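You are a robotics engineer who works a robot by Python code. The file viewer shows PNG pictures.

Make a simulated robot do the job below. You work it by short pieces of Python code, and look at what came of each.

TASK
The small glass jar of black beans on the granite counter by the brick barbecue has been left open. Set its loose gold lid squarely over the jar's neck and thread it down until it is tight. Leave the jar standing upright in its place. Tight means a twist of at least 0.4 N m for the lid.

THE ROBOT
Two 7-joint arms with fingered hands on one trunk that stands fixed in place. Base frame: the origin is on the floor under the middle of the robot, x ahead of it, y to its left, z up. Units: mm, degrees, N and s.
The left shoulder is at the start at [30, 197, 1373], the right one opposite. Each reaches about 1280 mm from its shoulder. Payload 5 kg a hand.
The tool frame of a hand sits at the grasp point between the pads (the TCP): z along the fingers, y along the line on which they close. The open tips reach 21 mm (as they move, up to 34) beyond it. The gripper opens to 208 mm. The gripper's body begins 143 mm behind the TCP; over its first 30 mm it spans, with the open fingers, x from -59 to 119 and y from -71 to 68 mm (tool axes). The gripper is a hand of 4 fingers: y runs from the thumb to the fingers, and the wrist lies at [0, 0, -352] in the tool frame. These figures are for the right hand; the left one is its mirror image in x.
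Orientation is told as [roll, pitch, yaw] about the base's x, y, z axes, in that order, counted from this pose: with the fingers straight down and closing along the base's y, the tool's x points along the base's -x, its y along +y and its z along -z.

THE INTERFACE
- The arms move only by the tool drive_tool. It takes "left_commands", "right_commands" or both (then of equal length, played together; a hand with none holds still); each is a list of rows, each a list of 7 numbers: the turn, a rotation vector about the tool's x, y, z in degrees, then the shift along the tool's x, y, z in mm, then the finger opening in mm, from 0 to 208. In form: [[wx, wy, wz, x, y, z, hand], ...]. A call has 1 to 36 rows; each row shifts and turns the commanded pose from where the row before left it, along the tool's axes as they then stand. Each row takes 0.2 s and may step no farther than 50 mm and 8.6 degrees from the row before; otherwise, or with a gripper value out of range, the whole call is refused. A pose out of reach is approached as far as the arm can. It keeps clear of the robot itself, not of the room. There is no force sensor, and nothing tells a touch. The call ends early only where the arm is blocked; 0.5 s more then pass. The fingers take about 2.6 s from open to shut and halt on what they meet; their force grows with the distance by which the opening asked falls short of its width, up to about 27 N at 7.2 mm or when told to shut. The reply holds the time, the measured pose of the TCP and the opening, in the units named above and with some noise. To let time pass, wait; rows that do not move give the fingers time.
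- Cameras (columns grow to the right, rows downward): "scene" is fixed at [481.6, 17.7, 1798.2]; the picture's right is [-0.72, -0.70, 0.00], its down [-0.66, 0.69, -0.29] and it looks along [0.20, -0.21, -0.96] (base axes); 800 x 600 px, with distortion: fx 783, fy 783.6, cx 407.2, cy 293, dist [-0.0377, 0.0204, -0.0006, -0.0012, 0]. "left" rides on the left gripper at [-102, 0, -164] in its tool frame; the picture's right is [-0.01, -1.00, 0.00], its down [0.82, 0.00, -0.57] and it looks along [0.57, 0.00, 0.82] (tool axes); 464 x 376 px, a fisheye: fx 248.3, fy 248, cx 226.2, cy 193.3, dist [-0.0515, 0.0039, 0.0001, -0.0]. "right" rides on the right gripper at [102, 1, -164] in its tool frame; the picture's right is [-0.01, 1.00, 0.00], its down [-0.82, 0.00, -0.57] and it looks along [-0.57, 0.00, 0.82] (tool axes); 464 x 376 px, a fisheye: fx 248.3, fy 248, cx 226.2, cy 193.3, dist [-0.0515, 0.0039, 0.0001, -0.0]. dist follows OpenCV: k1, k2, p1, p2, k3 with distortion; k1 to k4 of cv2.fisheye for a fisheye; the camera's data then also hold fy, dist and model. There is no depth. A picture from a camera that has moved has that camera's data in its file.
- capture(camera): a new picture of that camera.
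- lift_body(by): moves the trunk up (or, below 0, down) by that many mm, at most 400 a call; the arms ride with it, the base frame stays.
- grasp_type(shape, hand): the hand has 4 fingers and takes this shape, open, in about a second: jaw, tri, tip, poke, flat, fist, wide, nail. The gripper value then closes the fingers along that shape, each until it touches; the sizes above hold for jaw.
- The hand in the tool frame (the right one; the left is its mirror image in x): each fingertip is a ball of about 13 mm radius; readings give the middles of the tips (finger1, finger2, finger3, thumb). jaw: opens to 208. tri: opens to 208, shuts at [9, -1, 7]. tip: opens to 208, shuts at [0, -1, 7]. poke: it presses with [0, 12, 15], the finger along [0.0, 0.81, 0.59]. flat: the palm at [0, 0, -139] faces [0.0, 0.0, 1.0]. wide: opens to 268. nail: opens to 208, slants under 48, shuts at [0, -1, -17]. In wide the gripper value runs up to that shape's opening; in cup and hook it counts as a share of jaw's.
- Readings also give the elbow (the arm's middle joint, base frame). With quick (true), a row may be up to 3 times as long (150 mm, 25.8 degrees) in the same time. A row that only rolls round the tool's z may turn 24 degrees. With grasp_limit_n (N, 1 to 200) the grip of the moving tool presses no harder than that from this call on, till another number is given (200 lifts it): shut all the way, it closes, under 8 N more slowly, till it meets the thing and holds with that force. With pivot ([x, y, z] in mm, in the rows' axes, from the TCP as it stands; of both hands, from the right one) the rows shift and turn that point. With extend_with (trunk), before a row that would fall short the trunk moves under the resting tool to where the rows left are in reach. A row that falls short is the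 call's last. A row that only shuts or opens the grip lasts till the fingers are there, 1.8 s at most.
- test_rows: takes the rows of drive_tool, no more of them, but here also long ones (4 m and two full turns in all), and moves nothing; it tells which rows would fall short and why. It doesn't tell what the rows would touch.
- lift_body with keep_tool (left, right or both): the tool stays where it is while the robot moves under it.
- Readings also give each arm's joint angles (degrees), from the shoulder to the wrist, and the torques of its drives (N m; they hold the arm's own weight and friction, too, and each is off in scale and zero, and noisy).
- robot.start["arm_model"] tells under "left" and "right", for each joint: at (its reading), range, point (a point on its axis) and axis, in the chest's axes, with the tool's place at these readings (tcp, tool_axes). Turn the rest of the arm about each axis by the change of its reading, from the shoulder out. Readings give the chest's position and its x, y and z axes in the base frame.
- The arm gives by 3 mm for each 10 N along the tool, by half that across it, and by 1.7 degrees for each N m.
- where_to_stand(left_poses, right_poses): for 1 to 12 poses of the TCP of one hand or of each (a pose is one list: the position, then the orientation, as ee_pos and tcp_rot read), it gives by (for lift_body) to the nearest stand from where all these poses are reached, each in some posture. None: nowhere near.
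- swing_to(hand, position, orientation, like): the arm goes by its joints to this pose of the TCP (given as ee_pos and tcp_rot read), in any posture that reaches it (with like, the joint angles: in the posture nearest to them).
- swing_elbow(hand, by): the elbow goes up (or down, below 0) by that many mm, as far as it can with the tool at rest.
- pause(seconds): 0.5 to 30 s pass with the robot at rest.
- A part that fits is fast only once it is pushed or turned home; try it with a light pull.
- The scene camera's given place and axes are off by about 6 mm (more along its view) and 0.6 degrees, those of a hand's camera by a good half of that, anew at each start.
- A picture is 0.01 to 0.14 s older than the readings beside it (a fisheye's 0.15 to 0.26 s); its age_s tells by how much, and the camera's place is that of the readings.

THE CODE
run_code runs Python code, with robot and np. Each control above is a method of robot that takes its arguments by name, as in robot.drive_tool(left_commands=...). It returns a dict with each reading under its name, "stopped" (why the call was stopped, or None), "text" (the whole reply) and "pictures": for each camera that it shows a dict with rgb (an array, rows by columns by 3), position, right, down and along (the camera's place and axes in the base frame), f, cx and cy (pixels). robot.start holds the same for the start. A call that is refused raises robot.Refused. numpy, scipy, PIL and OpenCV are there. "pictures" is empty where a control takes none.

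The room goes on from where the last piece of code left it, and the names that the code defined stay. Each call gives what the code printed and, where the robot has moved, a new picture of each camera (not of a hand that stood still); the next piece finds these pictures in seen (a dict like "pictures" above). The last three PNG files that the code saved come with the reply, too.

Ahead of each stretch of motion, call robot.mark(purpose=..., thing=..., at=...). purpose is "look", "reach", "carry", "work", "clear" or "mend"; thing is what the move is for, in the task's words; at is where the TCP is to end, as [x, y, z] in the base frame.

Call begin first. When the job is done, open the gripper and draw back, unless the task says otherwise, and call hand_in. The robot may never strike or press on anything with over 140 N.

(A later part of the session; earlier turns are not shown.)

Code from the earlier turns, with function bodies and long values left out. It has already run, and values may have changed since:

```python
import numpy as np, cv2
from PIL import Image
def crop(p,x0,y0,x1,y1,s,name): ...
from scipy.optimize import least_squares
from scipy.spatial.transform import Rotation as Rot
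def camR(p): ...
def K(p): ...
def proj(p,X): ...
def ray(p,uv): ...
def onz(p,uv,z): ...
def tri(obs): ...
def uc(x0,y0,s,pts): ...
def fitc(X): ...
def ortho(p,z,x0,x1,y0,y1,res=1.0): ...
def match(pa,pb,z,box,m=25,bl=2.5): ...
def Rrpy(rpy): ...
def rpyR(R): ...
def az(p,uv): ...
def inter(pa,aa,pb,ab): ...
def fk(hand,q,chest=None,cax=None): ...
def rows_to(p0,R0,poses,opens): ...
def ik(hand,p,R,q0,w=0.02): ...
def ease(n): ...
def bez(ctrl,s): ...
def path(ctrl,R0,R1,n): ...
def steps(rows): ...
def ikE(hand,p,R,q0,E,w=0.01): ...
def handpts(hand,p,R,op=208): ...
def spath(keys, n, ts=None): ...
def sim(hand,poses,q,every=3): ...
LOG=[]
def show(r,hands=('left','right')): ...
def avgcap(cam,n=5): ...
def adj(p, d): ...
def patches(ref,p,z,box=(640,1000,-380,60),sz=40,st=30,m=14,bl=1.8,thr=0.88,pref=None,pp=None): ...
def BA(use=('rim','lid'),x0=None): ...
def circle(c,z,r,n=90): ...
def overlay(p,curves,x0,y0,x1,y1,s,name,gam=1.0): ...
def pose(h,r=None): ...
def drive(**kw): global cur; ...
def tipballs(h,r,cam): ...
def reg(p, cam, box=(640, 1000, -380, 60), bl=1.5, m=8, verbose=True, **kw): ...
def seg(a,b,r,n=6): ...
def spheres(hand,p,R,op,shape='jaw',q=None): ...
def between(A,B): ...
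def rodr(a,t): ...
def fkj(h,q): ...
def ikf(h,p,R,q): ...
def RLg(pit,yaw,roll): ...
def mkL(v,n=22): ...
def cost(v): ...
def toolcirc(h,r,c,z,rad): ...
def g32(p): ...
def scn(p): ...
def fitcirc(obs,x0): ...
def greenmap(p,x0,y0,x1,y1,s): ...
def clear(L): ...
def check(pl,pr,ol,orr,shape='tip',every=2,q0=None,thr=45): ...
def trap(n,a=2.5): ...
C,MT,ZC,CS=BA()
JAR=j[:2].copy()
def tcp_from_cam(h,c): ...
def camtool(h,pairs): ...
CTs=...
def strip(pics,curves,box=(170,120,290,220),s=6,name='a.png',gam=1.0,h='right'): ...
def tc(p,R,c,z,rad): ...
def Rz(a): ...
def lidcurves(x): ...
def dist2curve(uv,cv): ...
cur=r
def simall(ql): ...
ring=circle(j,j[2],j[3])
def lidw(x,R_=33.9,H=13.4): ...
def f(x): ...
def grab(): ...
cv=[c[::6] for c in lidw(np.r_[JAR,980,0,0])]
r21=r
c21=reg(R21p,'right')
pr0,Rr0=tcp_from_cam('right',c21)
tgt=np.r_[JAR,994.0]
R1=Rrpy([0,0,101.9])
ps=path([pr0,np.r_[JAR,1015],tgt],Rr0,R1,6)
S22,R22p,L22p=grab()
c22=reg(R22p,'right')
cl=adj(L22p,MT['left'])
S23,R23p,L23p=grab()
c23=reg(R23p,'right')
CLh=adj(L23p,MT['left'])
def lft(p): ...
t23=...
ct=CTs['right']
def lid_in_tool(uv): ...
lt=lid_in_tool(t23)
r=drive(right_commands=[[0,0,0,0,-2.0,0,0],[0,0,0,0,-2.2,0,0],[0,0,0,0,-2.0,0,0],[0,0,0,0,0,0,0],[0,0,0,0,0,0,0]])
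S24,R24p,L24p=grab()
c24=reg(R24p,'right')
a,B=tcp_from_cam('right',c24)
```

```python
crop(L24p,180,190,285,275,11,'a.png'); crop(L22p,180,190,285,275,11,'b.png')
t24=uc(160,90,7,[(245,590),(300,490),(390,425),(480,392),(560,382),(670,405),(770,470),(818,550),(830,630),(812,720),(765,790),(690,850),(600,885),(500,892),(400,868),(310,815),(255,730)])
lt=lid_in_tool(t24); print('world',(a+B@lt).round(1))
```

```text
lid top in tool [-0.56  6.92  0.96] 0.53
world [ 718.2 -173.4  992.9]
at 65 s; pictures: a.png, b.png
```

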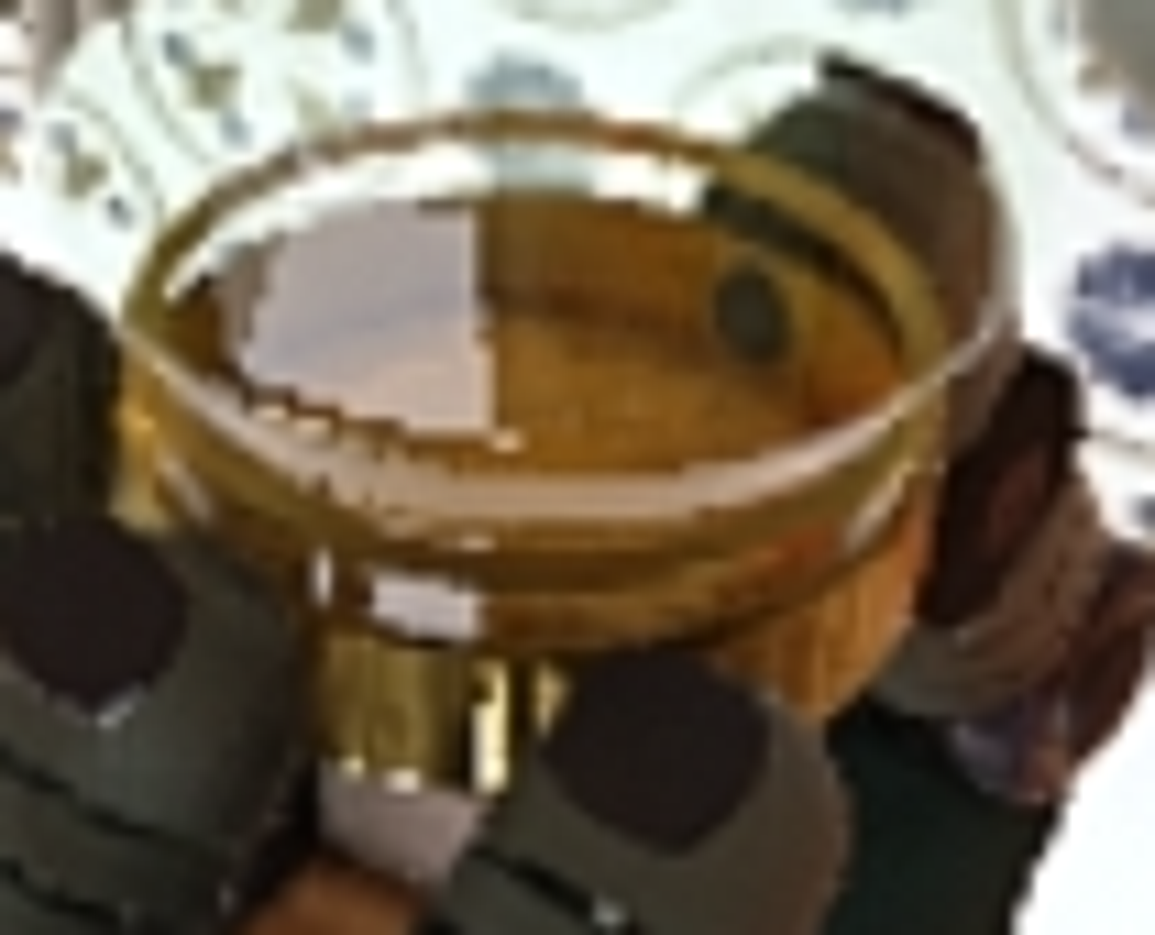

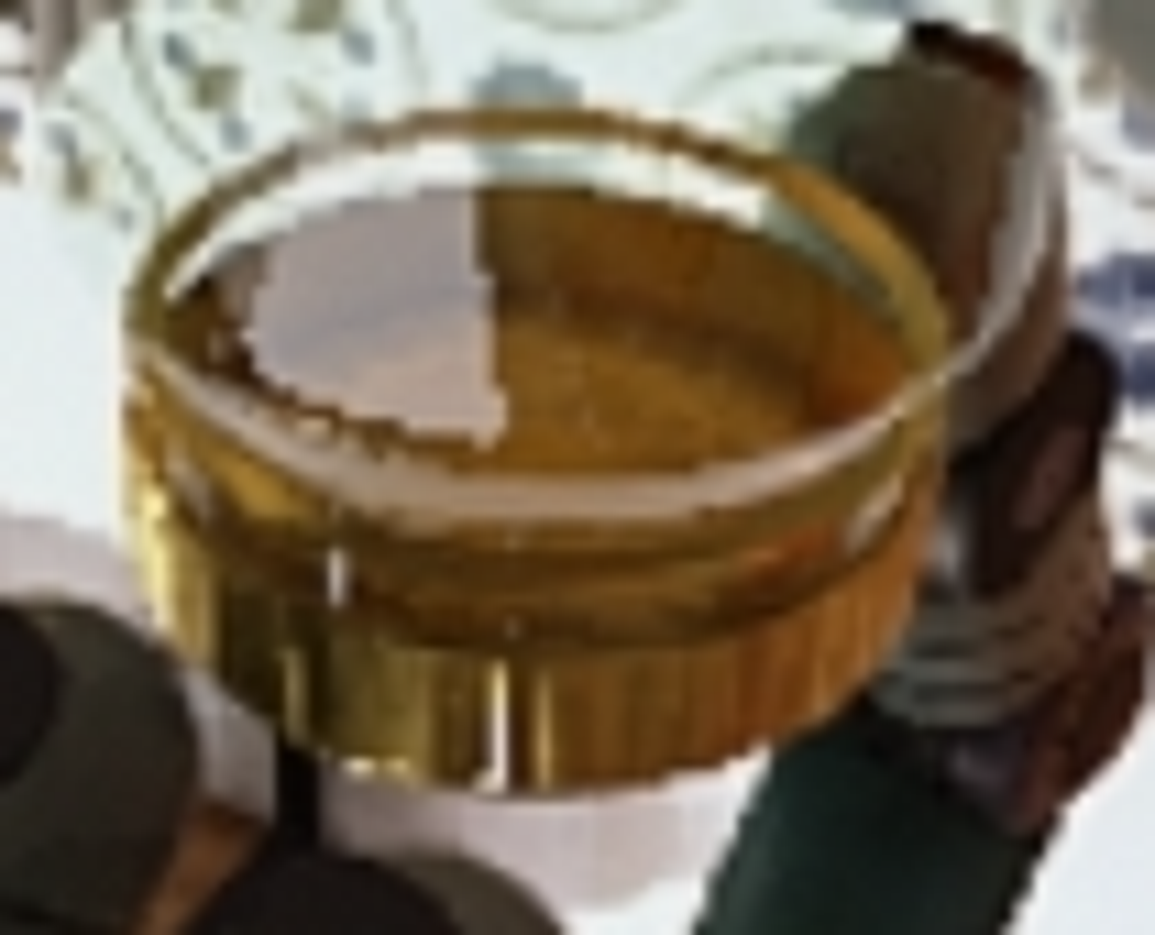

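```python
PIV=[-0.5,6.9,5.0]
n=24; w=np.diff(np.r_[0,trap(n,2.2)])*180
R0=pose('right')[1]; sh=R0.T@np.array([1.0,-0.3,0])
rows=[[0,0,float(w[i]),0,0,float(w[i]/360*3.0+(0.5 if i<3 else 0)),0] for i in range(n)]
rows[0][3]=float(sh[0]); rows[0][4]=float(sh[1]); print(steps(rows))
robot.mark(purpose='work',thing='gold lid (thread it down)',at=[720,-174.5,991])
r=drive(right_commands=rows,pivot=PIV); r25=r; show(r,['left'])
S25,R25p,L25p=grab()
crop(L25p,170,140,295,280,8,'b.png'); crop(R25p,160,90,310,230,7,'a.png')
```

```text
(np.float64(7.9), np.float64(1.2))
t 70.3 stopped None
right [714.9, -174.3, 990.9] [0.7, 0.2, -78.2] open 52.9 tips [[36.9, 31.6, 5.2], [0.0, 49.6, 8.8], [-36.7, 32.1, 5.9], [0.1, -38.8, 5.0]]
   q [-25.3, 52.4, -34.8, 96.8, 11.8, 36.8, -19.0] tau [-24.12, -31.02, -0.89, -9.38, 0.15, -0.7, -0.03] elbow [401.8, -146.2, 1673.9]
t 70.3 stopped None
left [714.8, -172.3, 933.8] [18.8, 83.8, 168.8] open 71.3 tips [[-36.3, 125.1, 5.8], [0.4, 46.0, 7.1], [37.6, 125.2, 5.4], [0.1, -51.9, 5.8]]
   q [-50.1, 100.1, -34.2, 112.7, 15.0, -94.4, -63.0] tau [-14.03, -45.49, -11.81, -0.29, 1.67, -5.26, 0.3] elbow [347.4, -163.2, 1375.6]
at 70 s; pictures: scene, right, b.png, a.png
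```

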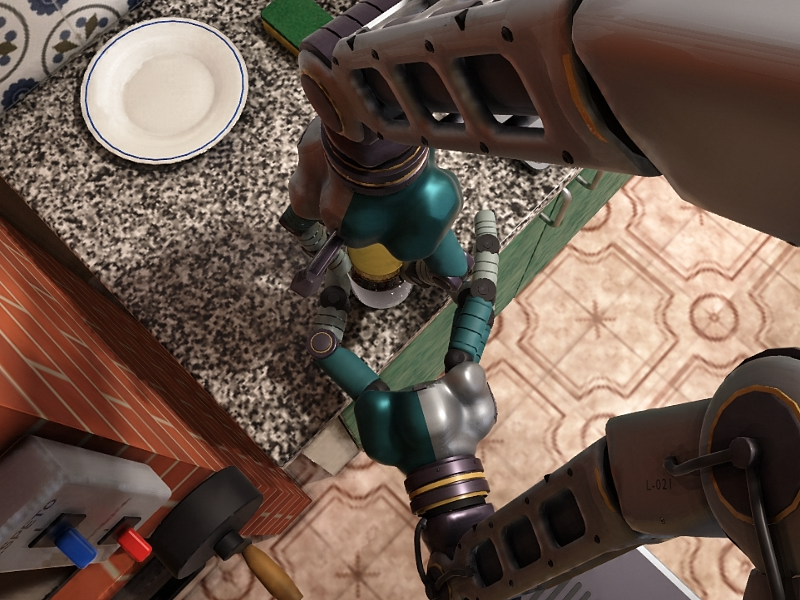

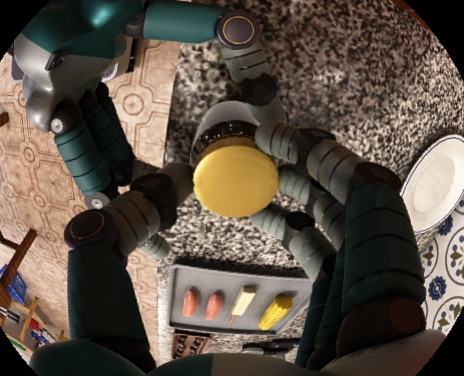

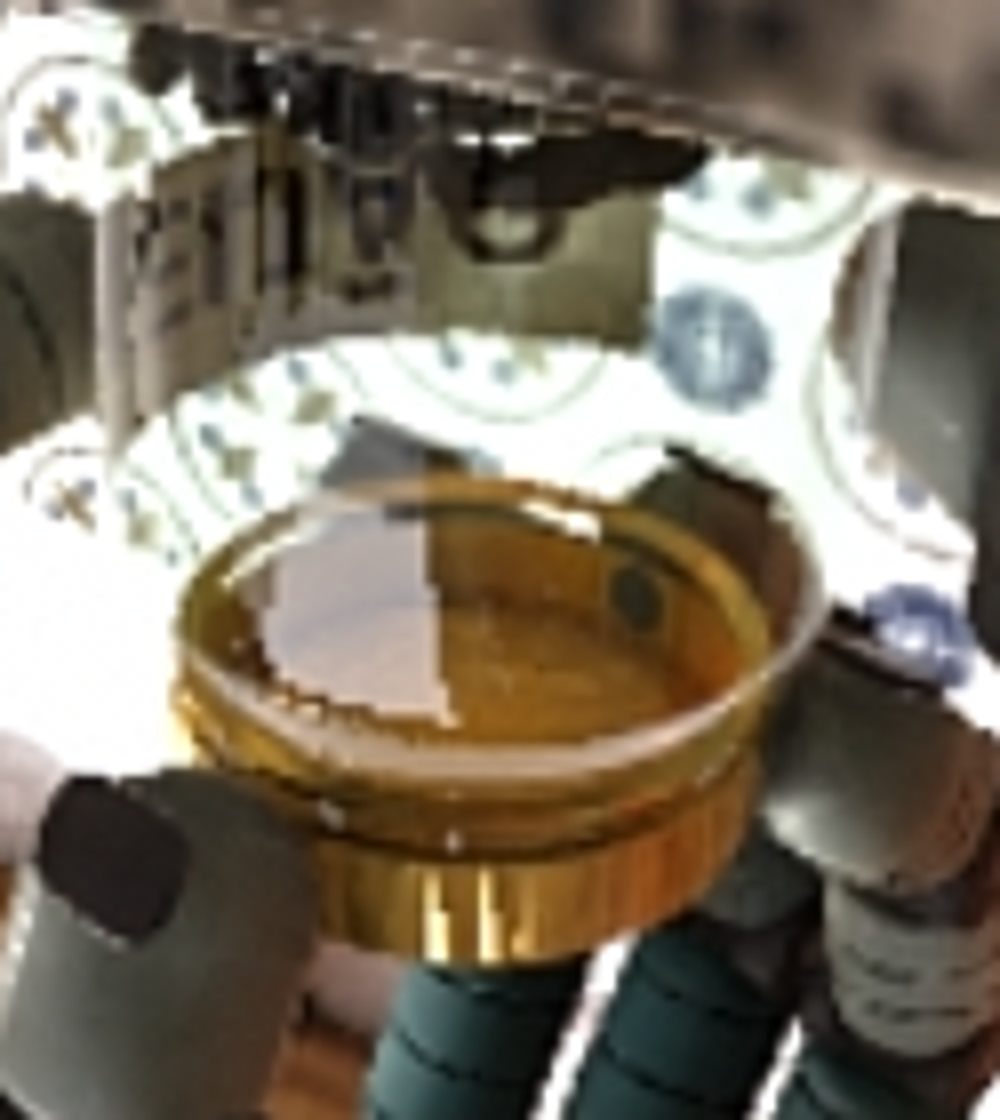

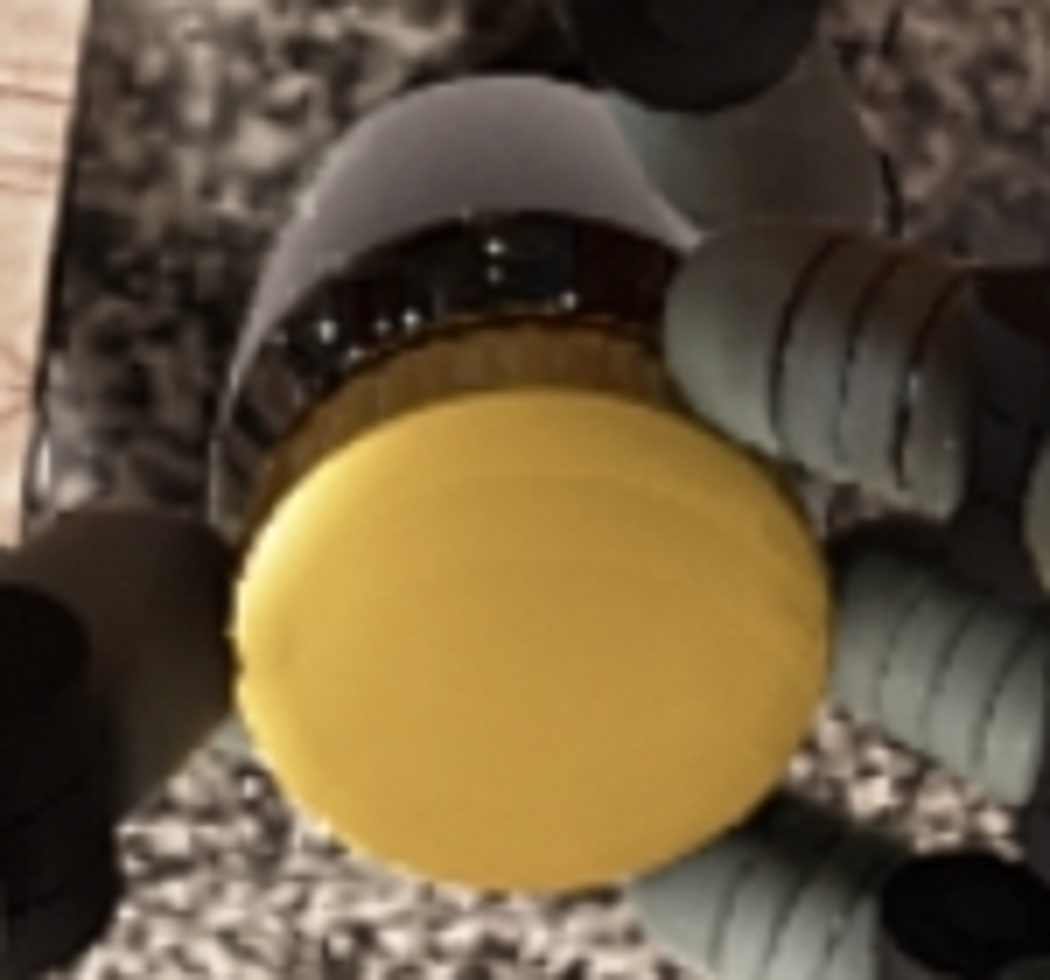

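```python
TURN=180.; HIST=[]
def turn(deg,n,pitch=4.5):
    global TURN,cur
    w=np.diff(np.r_[0,trap(n,1.5)])*deg if n>3 else np.full(n,deg/n)
    rows=[[0,0,float(a),0,0,float(a/360*pitch),0] for a in w]
    r=robot.drive_tool(right_commands=rows,pivot=PIV); cur=r; LOG.append(r); TURN+=deg
    lag=((r['right_tcp_rot'][2]-(101.85-TURN))+180)%360-180
    print('turn',TURN,'lag',round(lag,2),'tau7',r['right_joint torques'][6],'z',r['right_ee_pos'],'q7',r['right_joint angles'][6],'tips',r['right_fingertips'],'stopped',r['stopped'])
    print('     R tau',r['right_joint torques'],'L tau',r['left_joint torques'],'Ltips',r['left_fingertips'][1],r['left_fingertips'][3],r['left_ee_pos'])
    HIST.append((TURN,lag,r['right_joint torques'][6])); return r,lag
r,lag=turn(66,9)
S26,R26p,L26p=grab()
crop(L26p,170,140,295,280,8,'b.png')
```

```text
turn 246.0 lag 0.15 tau7 -0.06 z [716.6, -167.3, 990.3] q7 32.4 tips [[36.9, 31.6, 5.2], [0.0, 49.6, 8.8], [-36.7, 32.1, 5.9], [0.1, -38.8, 5.0]] stopped None
     R tau [-22.37, -31.17, -7.07, -10.09, 0.42, -0.82, -0.06] L tau [-13.08, -43.59, -11.21, -0.29, 2.1, -5.05, 0.41] Ltips [0.4, 46.0, 7.1] [0.1, -51.9, 5.8] [714.7, -171.9, 934.0]
at 72 s; pictures: scene, right, b.png
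```

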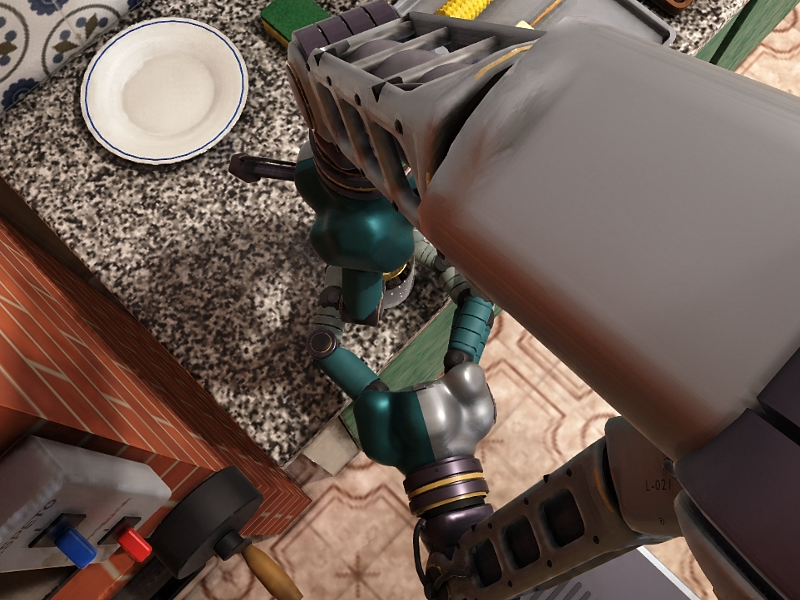

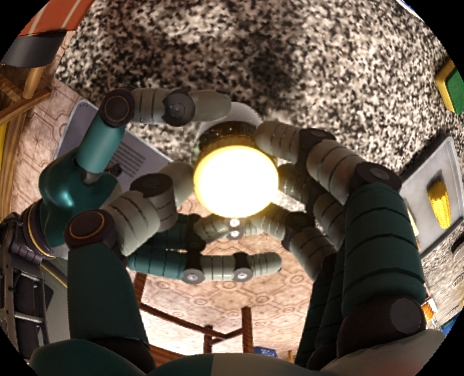

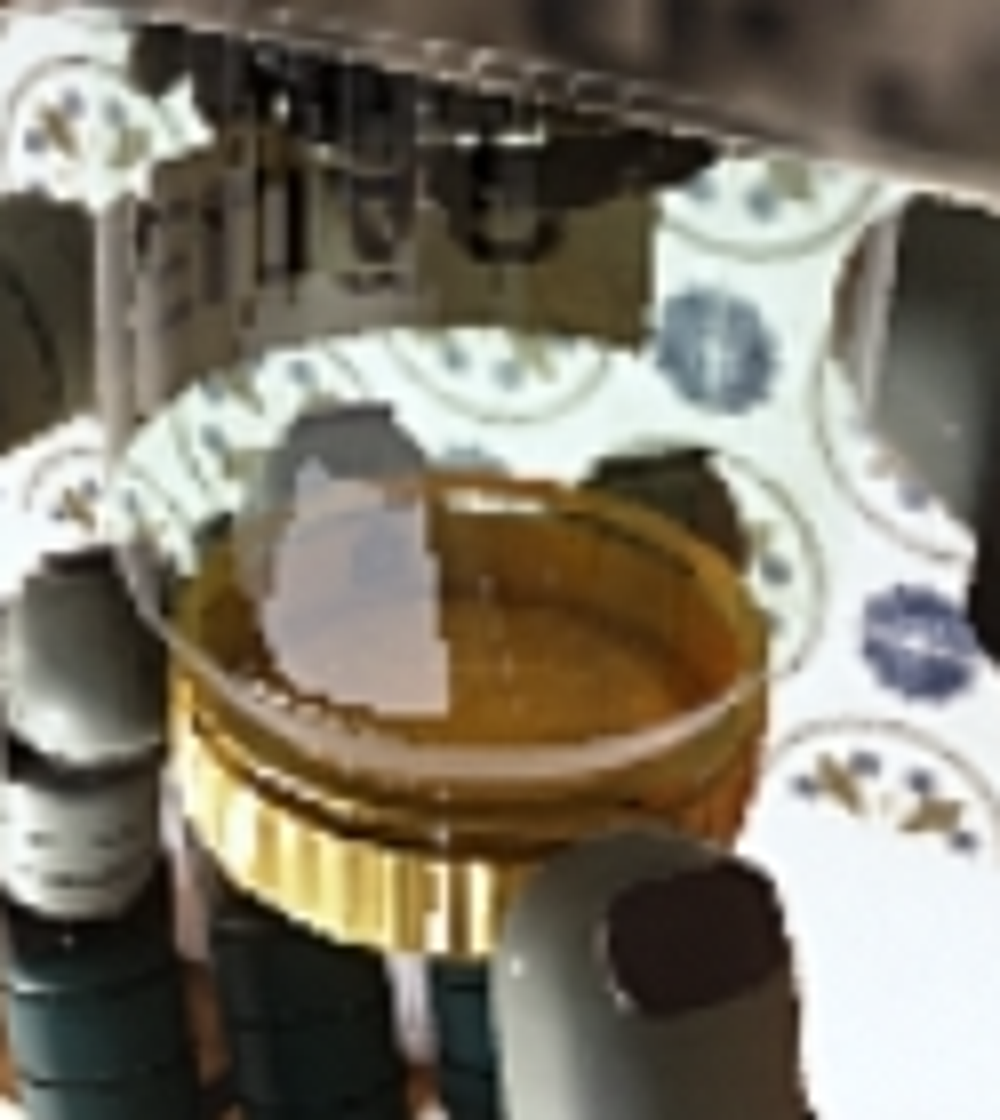

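```python
for k in range(4):
    t=robot.test_rows(right_commands=[[0,0,8,0,0,0.1,0]]*3)['text']
    if not t.startswith('every'): print(t); break
    r,lag=turn(24,3)
    if r['stopped'] or r['right_joint torques'][6]>0.22 or lag>0.7: break
print(r['right_elbow'],r['left_elbow'])
S27,R27p,L27p=grab()
crop(L27p,170,140,295,280,8,'b.png')
```

```text
turn 270.0 lag 1.25 tau7 0.91 z [720.0, -166.5, 989.8] q7 50.8 tips [[36.9, 31.6, 5.2], [0.0, 49.6, 8.8], [-36.7, 32.1, 5.9], [0.1, -38.8, 5.0]] stopped None
     R tau [-21.61, -32.01, -10.41, -8.65, 0.32, -0.6, 0.91] L tau [-12.79, -44.29, -10.71, 0.73, 2.4, -4.74, 0.53] Ltips [-0.5, 45.0, 6.9] [-0.1, -53.4, 5.3] [714.9, -172.2, 934.1]
[400.7, -43.6, 1634.9] [346.7, -164.7, 1377.3]
at 74 s; pictures: scene, right, b.png
```

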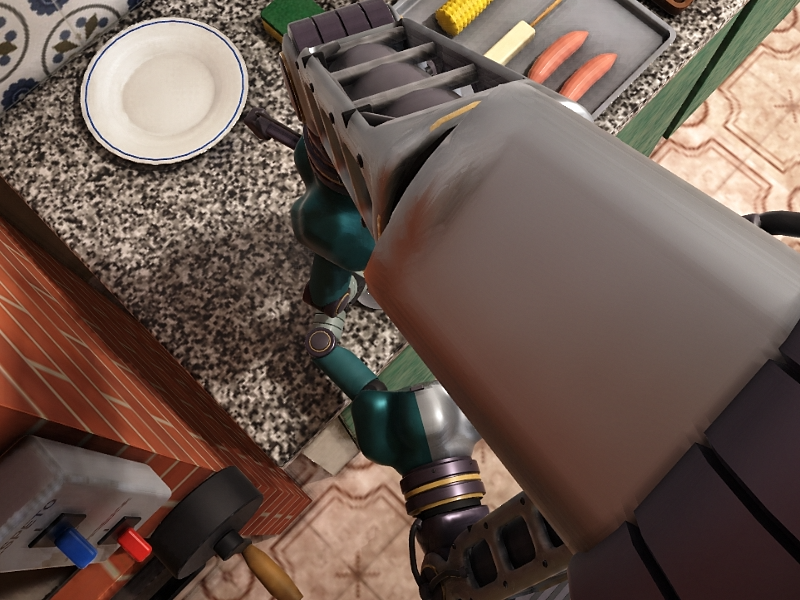

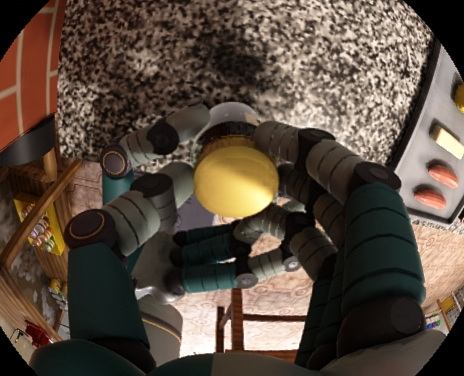

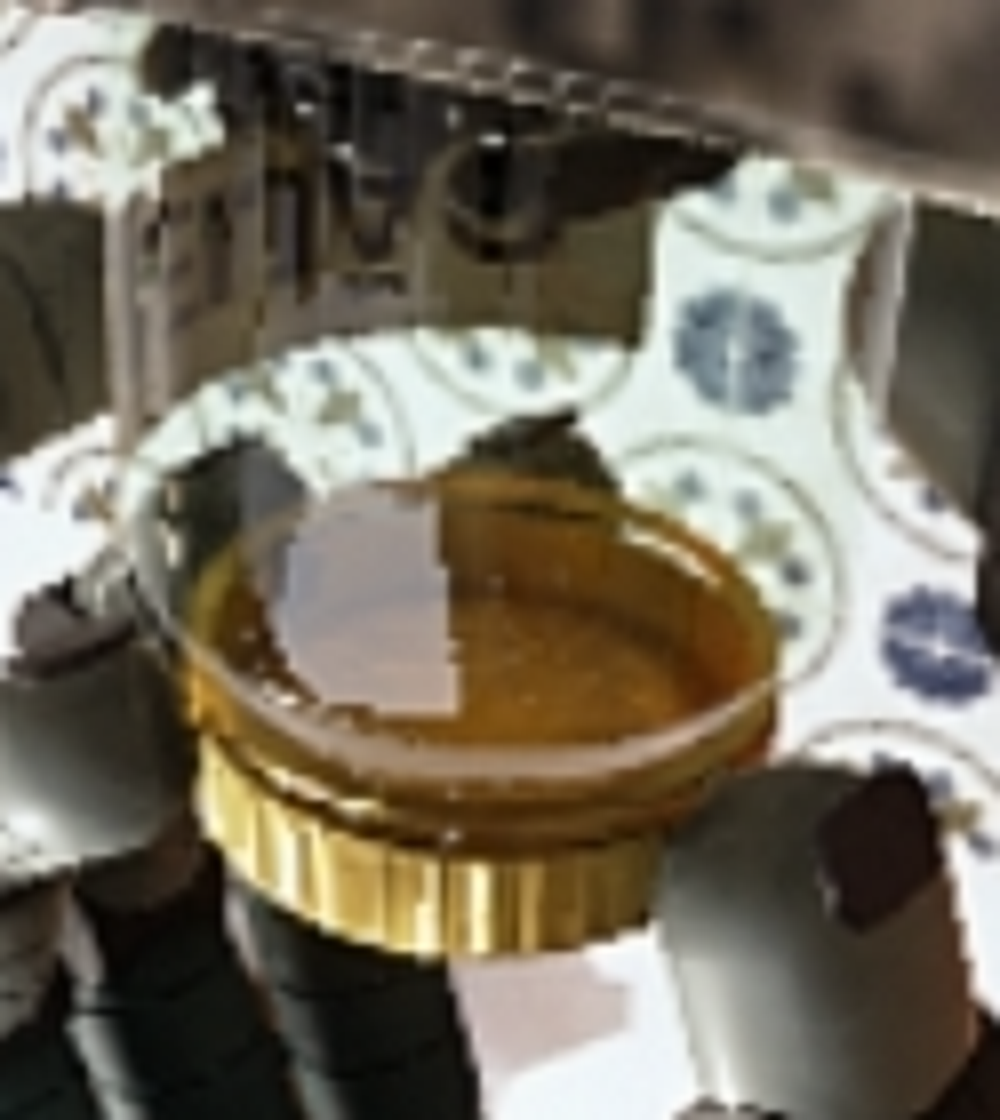

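```python
for k in range(2):
    r=robot.pause(seconds=0.5); cur=r; LOG.append(r)
    print(r['right_tcp_rot'],'lag',round(((r['right_tcp_rot'][2]-(101.85-TURN))+180)%360-180,2),r['right_joint torques'],r['left_joint torques'],Rot.from_matrix(pose('left')[1]@pose('left',LOG[-4-k])[1].T).as_rotvec(degrees=True).round(2))
print('free tau7 values',[x['right_joint torques'][6] for x in LOG[-16:]])
A=spheres('left',*pose('left'),72,'tip',np.array(cur['left_joint angles'])); B=spheres('right',*pose('right'),62,'jaw',np.array(cur['right_joint angles']))
print('model gaps: hands',between(A[:-20],B[:-20]).round(),'arms',between(A[-20:],B[-20:]).round())
S28,R28p,L28p=grab()
Image.fromarray(np.hstack([cv2.resize(p['rgb'][140:215,170:295],None,fx=6,fy=6,interpolation=cv2.INTER_CUBIC) for p in (L26p,L28p)])).save('a.png')
crop(R28p,90,70,350,310,4,'b.png')
```

```text
[0.3, 0.3, -167.0] lag 1.15 [-20.53, -30.93, -12.36, -8.26, 0.2, -0.52, 0.45] [-14.06, -44.49, -10.98, 0.42, 2.43, -4.56, 0.66] [ 0.14 -0.13 -0.91]
[0.3, 0.2, -167.0] lag 1.15 [-21.08, -29.29, -9.72, -8.24, 0.36, -0.76, 0.5] [-13.59, -44.36, -10.78, 0.74, 2.32, -4.35, 0.63] [ 0.14 -0.13 -0.91]
free tau7 values [0.07, -0.09, -0.14, -0.25, -0.09, -0.25, -0.14, -0.29, -0.09, -0.13, -0.14, -0.03, -0.06, 0.91, 0.45, 0.5]
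model gaps: hands 17.0 arms -3.0
at 75 s; pictures: scene, a.png, b.png
```

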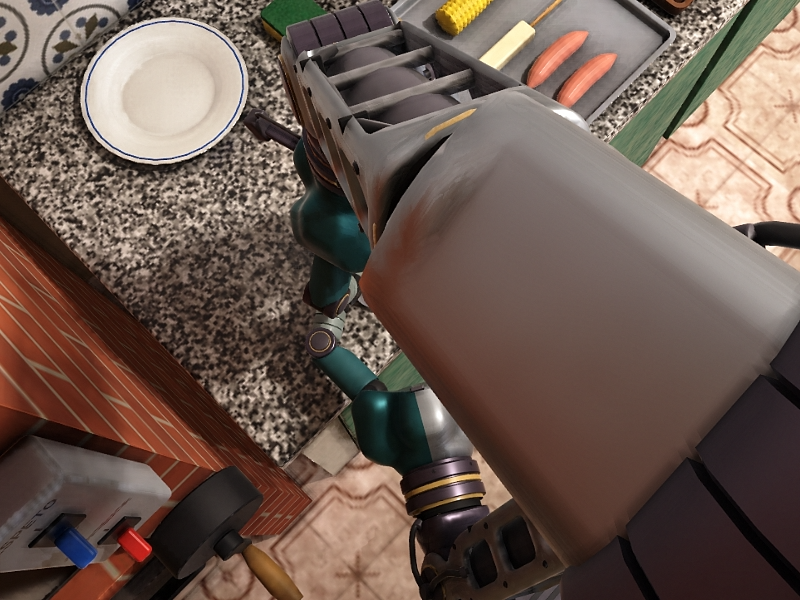

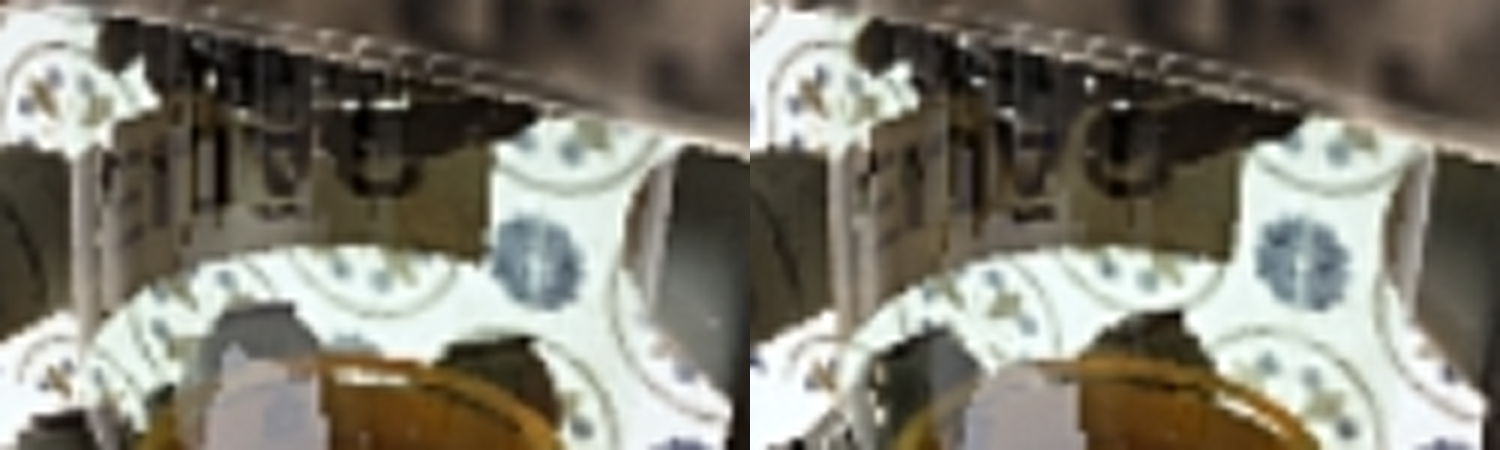

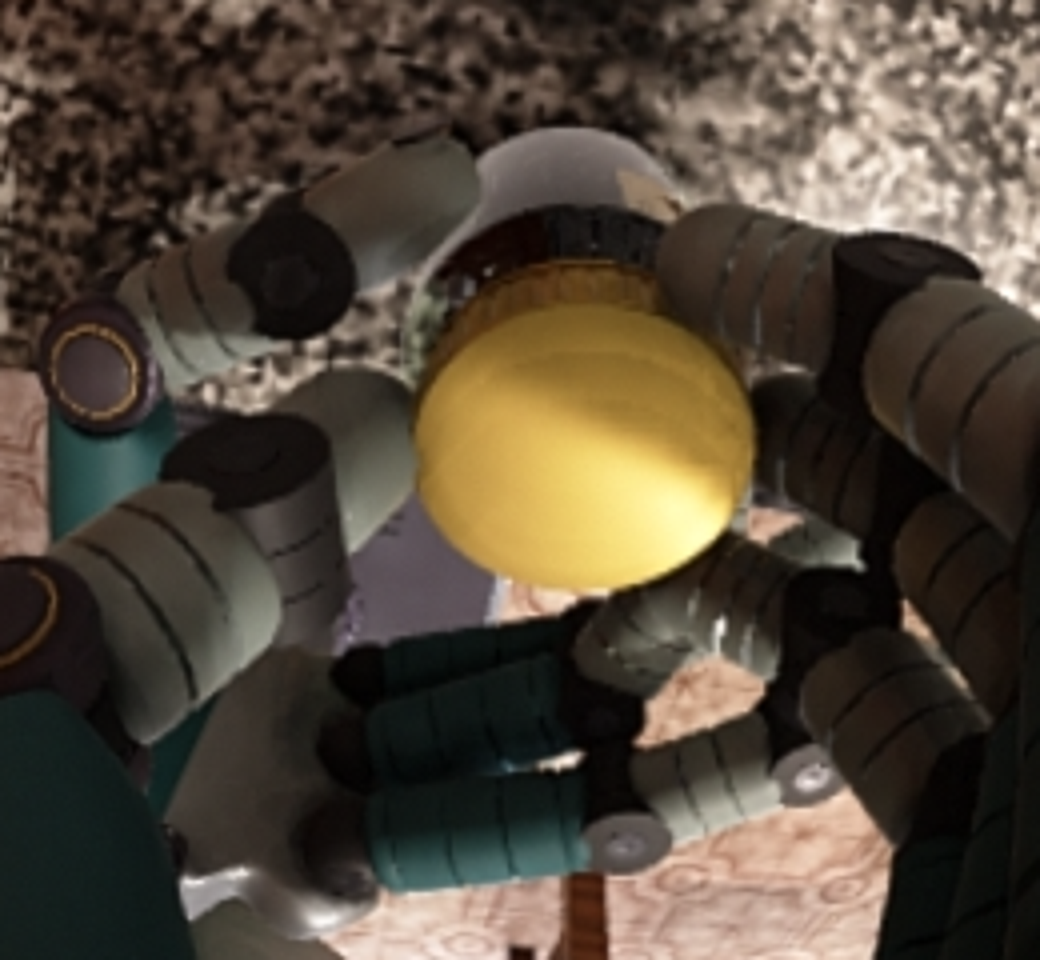

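```python
rows=[[0,0,2.5,0,0,0,0],[0,0,2.0,0,0,0,0],[0,0,1.5,0,0,0,0],[0,0,0,0,0,0,0],[0,0,0,0,0,0,0]]
r=drive(right_commands=rows,pivot=PIV); TURN+=6; show(r,['left'])
print('lag',round(((r['right_tcp_rot'][2]-(101.85-TURN))+180)%360-180,2),'left give',Rot.from_matrix(pose('left')[1]@pose('left',r21)[1].T).as_rotvec(degrees=True).round(2))
S29,R29p,L29p=grab()
Image.fromarray(np.hstack([cv2.resize(p['rgb'][140:275,170:295],None,fx=6,fy=6,interpolation=cv2.INTER_CUBIC) for p in (L28p,L29p)])).save('a.png')
Image.fromarray(np.hstack([cv2.resize(p['rgb'][95:225,170:300],None,fx=6,fy=6,interpolation=cv2.INTER_CUBIC) for p in (R28p,R29p)])).save('b.png')
```

```text
t 75.6 stopped None
right [721.2, -166.3, 989.7] [0.1, 0.4, -172.8] open 52.6 tips [[36.8, 30.7, 6.0], [0.5, 49.5, 9.3], [-37.7, 33.4, 6.0], [0.1, -38.8, 5.0]]
   q [-37.8, 63.8, -55.4, 95.2, 40.7, 44.7, 55.6] tau [-21.47, -31.15, -11.43, -7.78, 0.39, -0.35, 0.6] elbow [399.6, -35.3, 1634.4]
t 75.6 stopped None
left [714.7, -172.4, 934.0] [16.6, 83.9, 165.5] open 72.3 tips [[-36.3, 125.1, 5.8], [-0.5, 45.0, 6.9], [37.6, 125.2, 5.4], [0.5, -53.8, 5.8]]
   q [-50.1, 100.3, -35.0, 112.7, 13.8, -94.9, -62.7] tau [-13.28, -44.27, -10.64, 0.35, 2.49, -4.42, 0.54] elbow [346.7, -164.7, 1377.3]
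lag 1.35 left give [ 0.21 -0.05 -1.21]
at 76 s; pictures: scene, right, a.png, b.png
```

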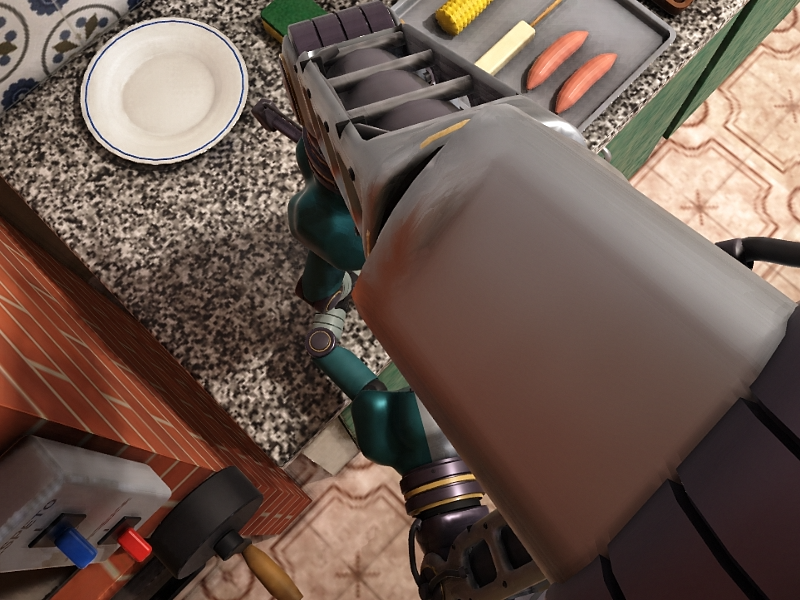

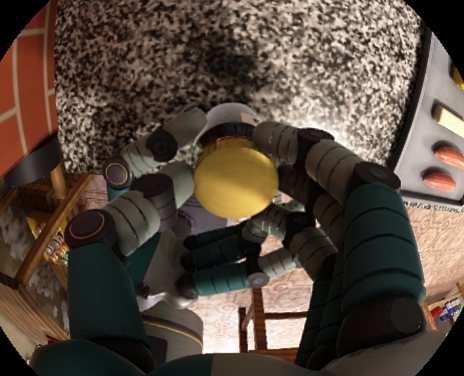

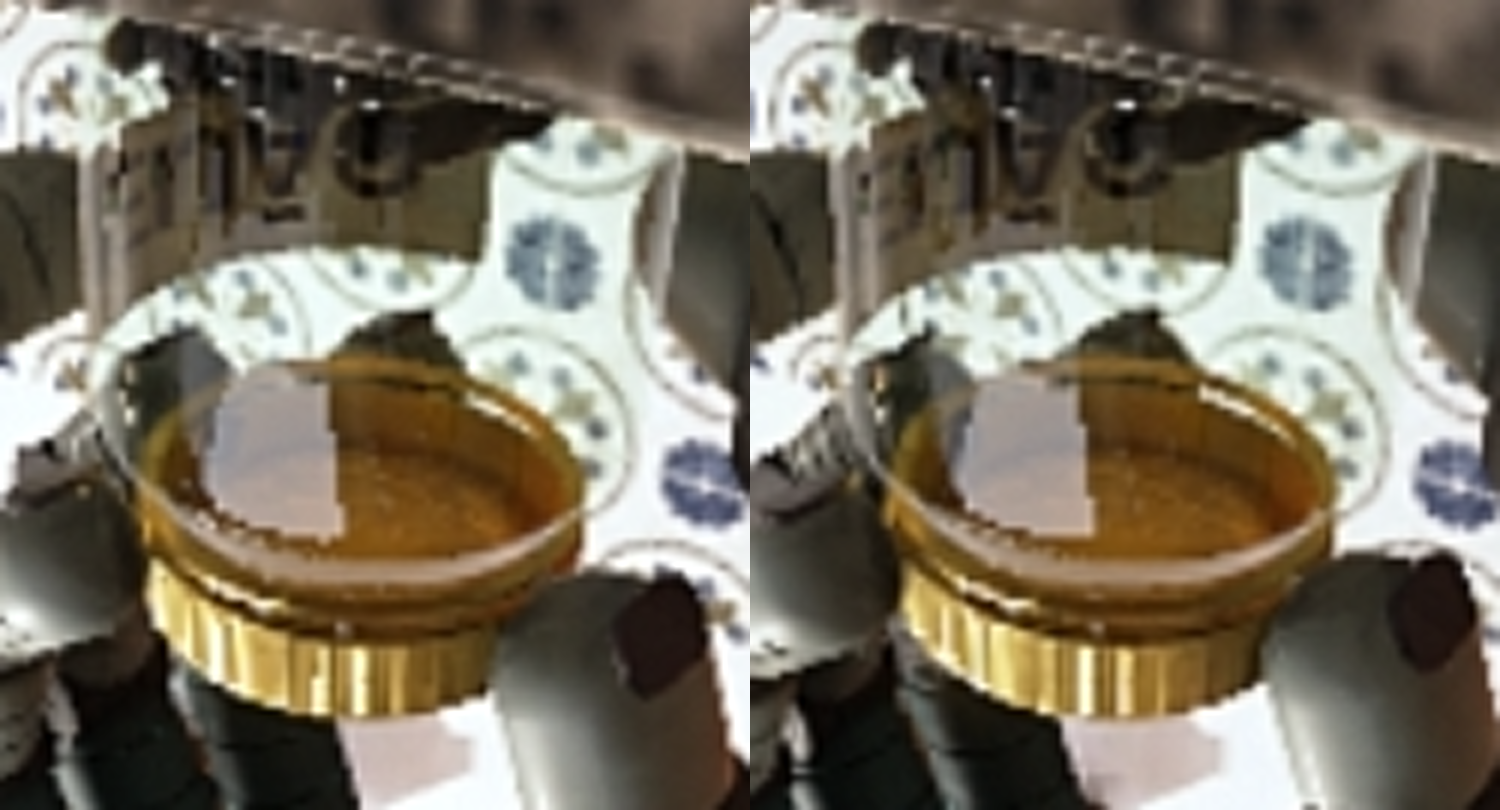

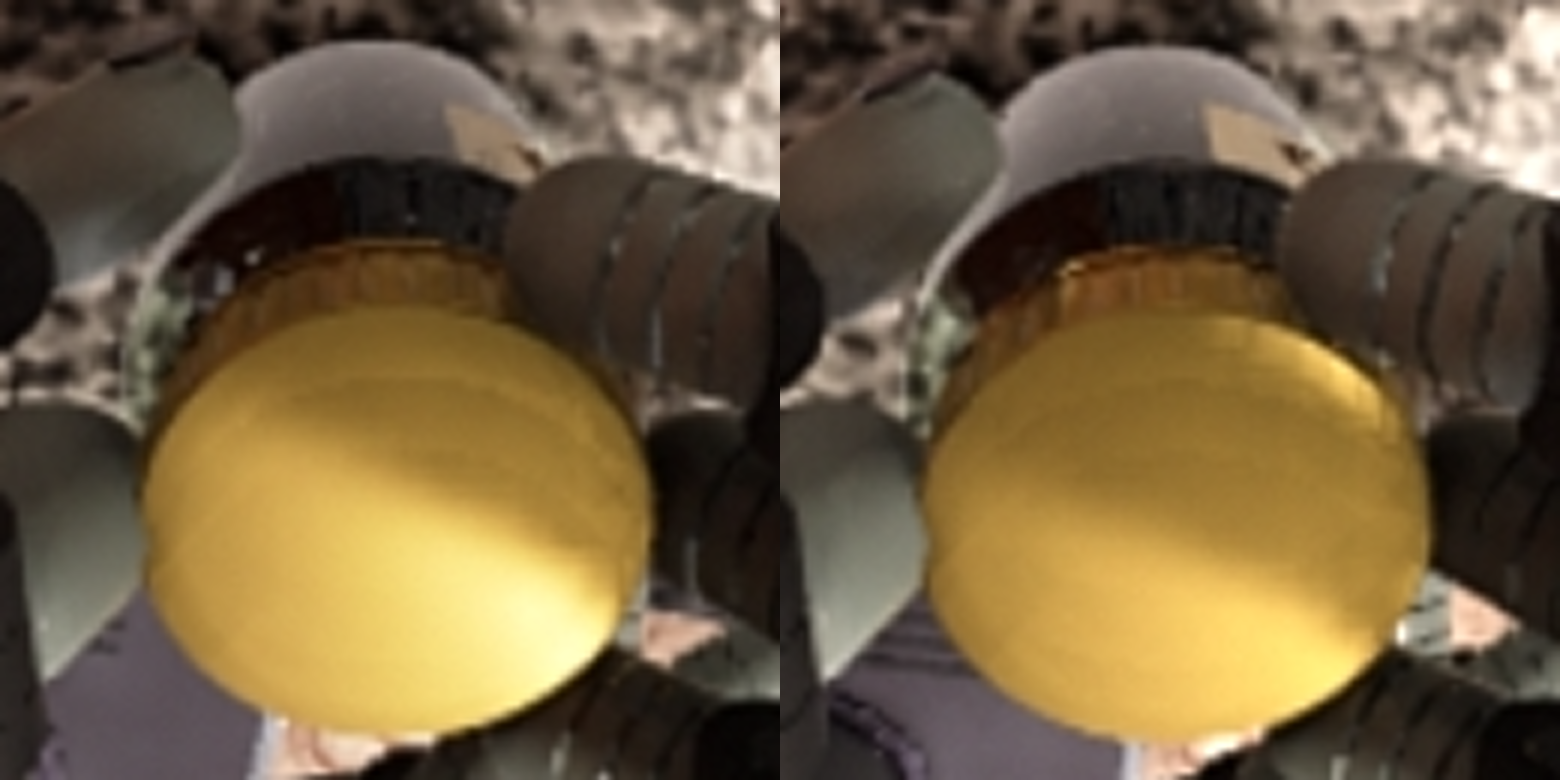

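```python
pr0,Rr0=pose('right'); pl0,Rl0=pose('left'); psi0=cur['right_tcp_rot'][2]
n=16; s=np.clip(trap(n,3),0,1); psi=psi0+np.r_[0,0,0,trap(n-3,2.5)]*70
endR=np.array([690,-330,1170.]); p1=pr0+Rr0@np.array([0,4,0])
PR=[(pr0,Rr0)]*3+[(p1,Rr0)]+list(zip(bez([p1,p1+[0,0,110],p1+[-5,-30,175],endR],s),[Rrpy([0,0,a])@(Rrpy([0,0,psi0]).T@Rr0) for a in psi]))
N=len(PR); endL=pl0-Rl0[:,2]*115+[0,0,14]
PL=[(pl0,Rl0)]*11+path([pl0,endL],Rl0,Rl0,N-11); oL=[62]*7+[110]*(N-7)
qq=check(PL,PR,[72]*7+[110]*(N-7),[98]*N,every=2)
rl_=rows_to(pl0,Rl0,PL,oL); rr_=rows_to(pr0,Rr0,PR,[98]*N)
print(steps(rl_),steps(rr_),endL.round(),robot.test_rows(left_commands=rl_,right_commands=rr_)['text'].split('\n')[0], fkj('right',qq[1])[2][3].round())
```

```text
1 L [ 715. -172.  934.] [-50 101 -35 112  14 -94 -63] elb [ 348. -163. 1373.] {'counter': 4, 'jar': -4} | R [ 721. -166.  990.] 55 {'jar': 0} btw -4
3 L [ 715. -172.  934.] [-50 101 -35 112  14 -94 -63] elb [ 348. -163. 1373.] {'counter': 4, 'jar': -4} | R [ 722. -170.  990.] 55 {'jar': 4} btw -4
5 L [ 715. -172.  934.] [-50 101 -35 112  14 -94 -63] elb [ 348. -163. 1373.] {'counter': 4, 'jar': -4} | R [ 722. -171. 1013.] 56 {'jar': 10} btw 1
7 L [ 715. -172.  934.] [-50 101 -35 112  14 -94 -63] elb [ 348. -163. 1373.] {'counter': 4, 'jar': 14} | R [ 721. -175. 1054.] 54 {} btw 14
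9 L [ 715. -172.  934.] [-50 101 -35 112  14 -94 -63] elb [ 348. -163. 1373.] {'counter': 4, 'jar': 14} | R [ 719. -185. 1090.] 46 {} btw 28
11 L [ 709. -169.  936.] [-50 101 -35 113  14 -95 -63] elb [ 347. -164. 1374.] {'counter': 7, 'jar': 14} | R [ 716. -201. 1119.] 35 {} btw 40
13 L [ 687. -156.  941.] [-50 101 -34 116  14 -98 -62] elb [ 345. -166. 1375.] {'counter': 25, 'jar': 21} | R [ 711. -226. 1142.] 24 {} btw 49
15 L [ 659. -138.  949.] [ -51  101  -34  120   15 -102  -61] elb [ 342. -168. 1375.] {'jar': 40} | R [ 704. -260. 1159.] 12 {} btw 57
17 L [ 632. -123.  956.] [ -51  101  -33  124   16 -106  -61] elb [ 341. -169. 1372.] {} | R [ 695. -304. 1168.] 0 {} btw 66
19 L [ 617. -113.  960.] [ -51  101  -33  126   16 -109  -60] elb [ 341. -169. 1370.] {} | R [ 690. -330. 1170.] -8 {} btw 71
(np.float64(0.0), np.float64(17.2)) (np.float64(6.1), np.float64(24.2)) [ 617. -113.  960.] every row is in reach [ 329. -204. 1749.]
at 76 s; pictures: scene
```

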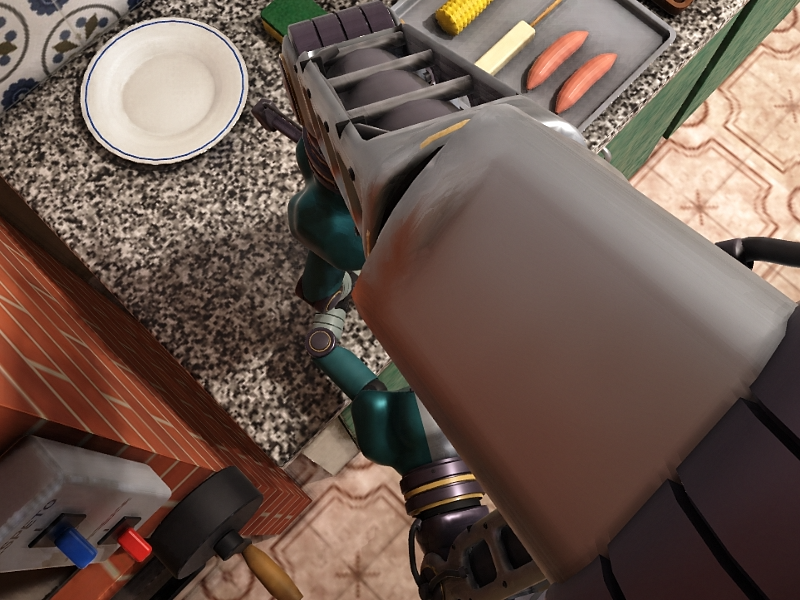

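```python
robot.mark(purpose='clear',thing='gold lid and jar of black beans',at=endR.tolist())
r=drive(right_commands=[[0,0,0,0,0,0,98]])
if r['right_opening']>85:
    r=drive(left_commands=rl_[3:],right_commands=rr_[3:]); r30=r
    S30,R30p,L30p=grab()
    cvf=[c[::6] for c in lidw(np.r_[JAR,976.7,0,0])]
    overlay(scn(S30),cvf+[ring,circle(JAR,ZC+4,38)],330,205,430,320,9,'a.png',0.9)
    cl=adj(L30p,MT['left']); u=proj(cl,np.r_[JAR,950])[0].astype(int)
    overlay(cl,cvf+[ring],u[0]-55,u[1]-55,u[0]+55,u[1]+55,9,'b.png',0.9)
    cr=reg(R30p,'right',bl=2.2,thr=0.85); u=proj(cr,np.r_[JAR,950])[0].astype(int)
    overlay(cr,cvf+[circle(JAR,ZC+4,38)],u[0]-55,u[1]-55,u[0]+55,u[1]+55,8,'c.png',0.9)
```

```text
t 77.3 stopped None
right [719.9, -167.1, 988.5] [0.0, 0.3, -174.0] open 98.6 tips [[36.7, 61.2, 7.9], [-0.3, 65.5, 8.1], [-37.0, 60.8, 8.2], [0.5, -63.7, 4.6]]
   q [-37.6, 63.9, -55.4, 95.2, 41.1, 44.9, 56.3] tau [-25.17, -32.16, -11.64, -8.71, -0.13, 0.04, -0.24] elbow [397.5, -35.8, 1633.5]
t 81.2 stopped None
left [617.2, -114.0, 960.9] [18.5, 83.6, 168.6] open 109.8 tips [[-36.7, 164.0, -18.8], [0.3, 67.6, 9.6], [37.2, 164.1, -20.7], [0.5, -70.3, 6.5]]
   q [-51.0, 100.5, -31.4, 127.7, 17.6, -109.0, -60.5] tau [-11.29, -39.75, -9.38, 5.24, 2.15, -4.73, 0.42] elbow [339.3, -172.2, 1374.8]
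right [686.8, -329.3, 1168.2] [-0.1, 0.7, -104.1] open 97.6 tips [[36.7, 61.2, 7.9], [0.1, 61.7, 8.5], [-37.0, 60.8, 8.2], [0.5, -63.7, 4.6]]
   q [-29.0, 38.1, -51.6, 95.6, 12.6, 53.6, -7.4] tau [-21.49, -25.65, -3.17, -12.35, 0.19, 0.08, 0.04] elbow [326.8, -203.8, 1756.1]
reg right 58 [-0.15 -0.54 -0.02  0.04 -0.13  0.15] rms 0.1 pos [ 713.2 -231.  1331.1]
at 81 s; pictures: scene, right, left, a.png, b.png, c.png
```

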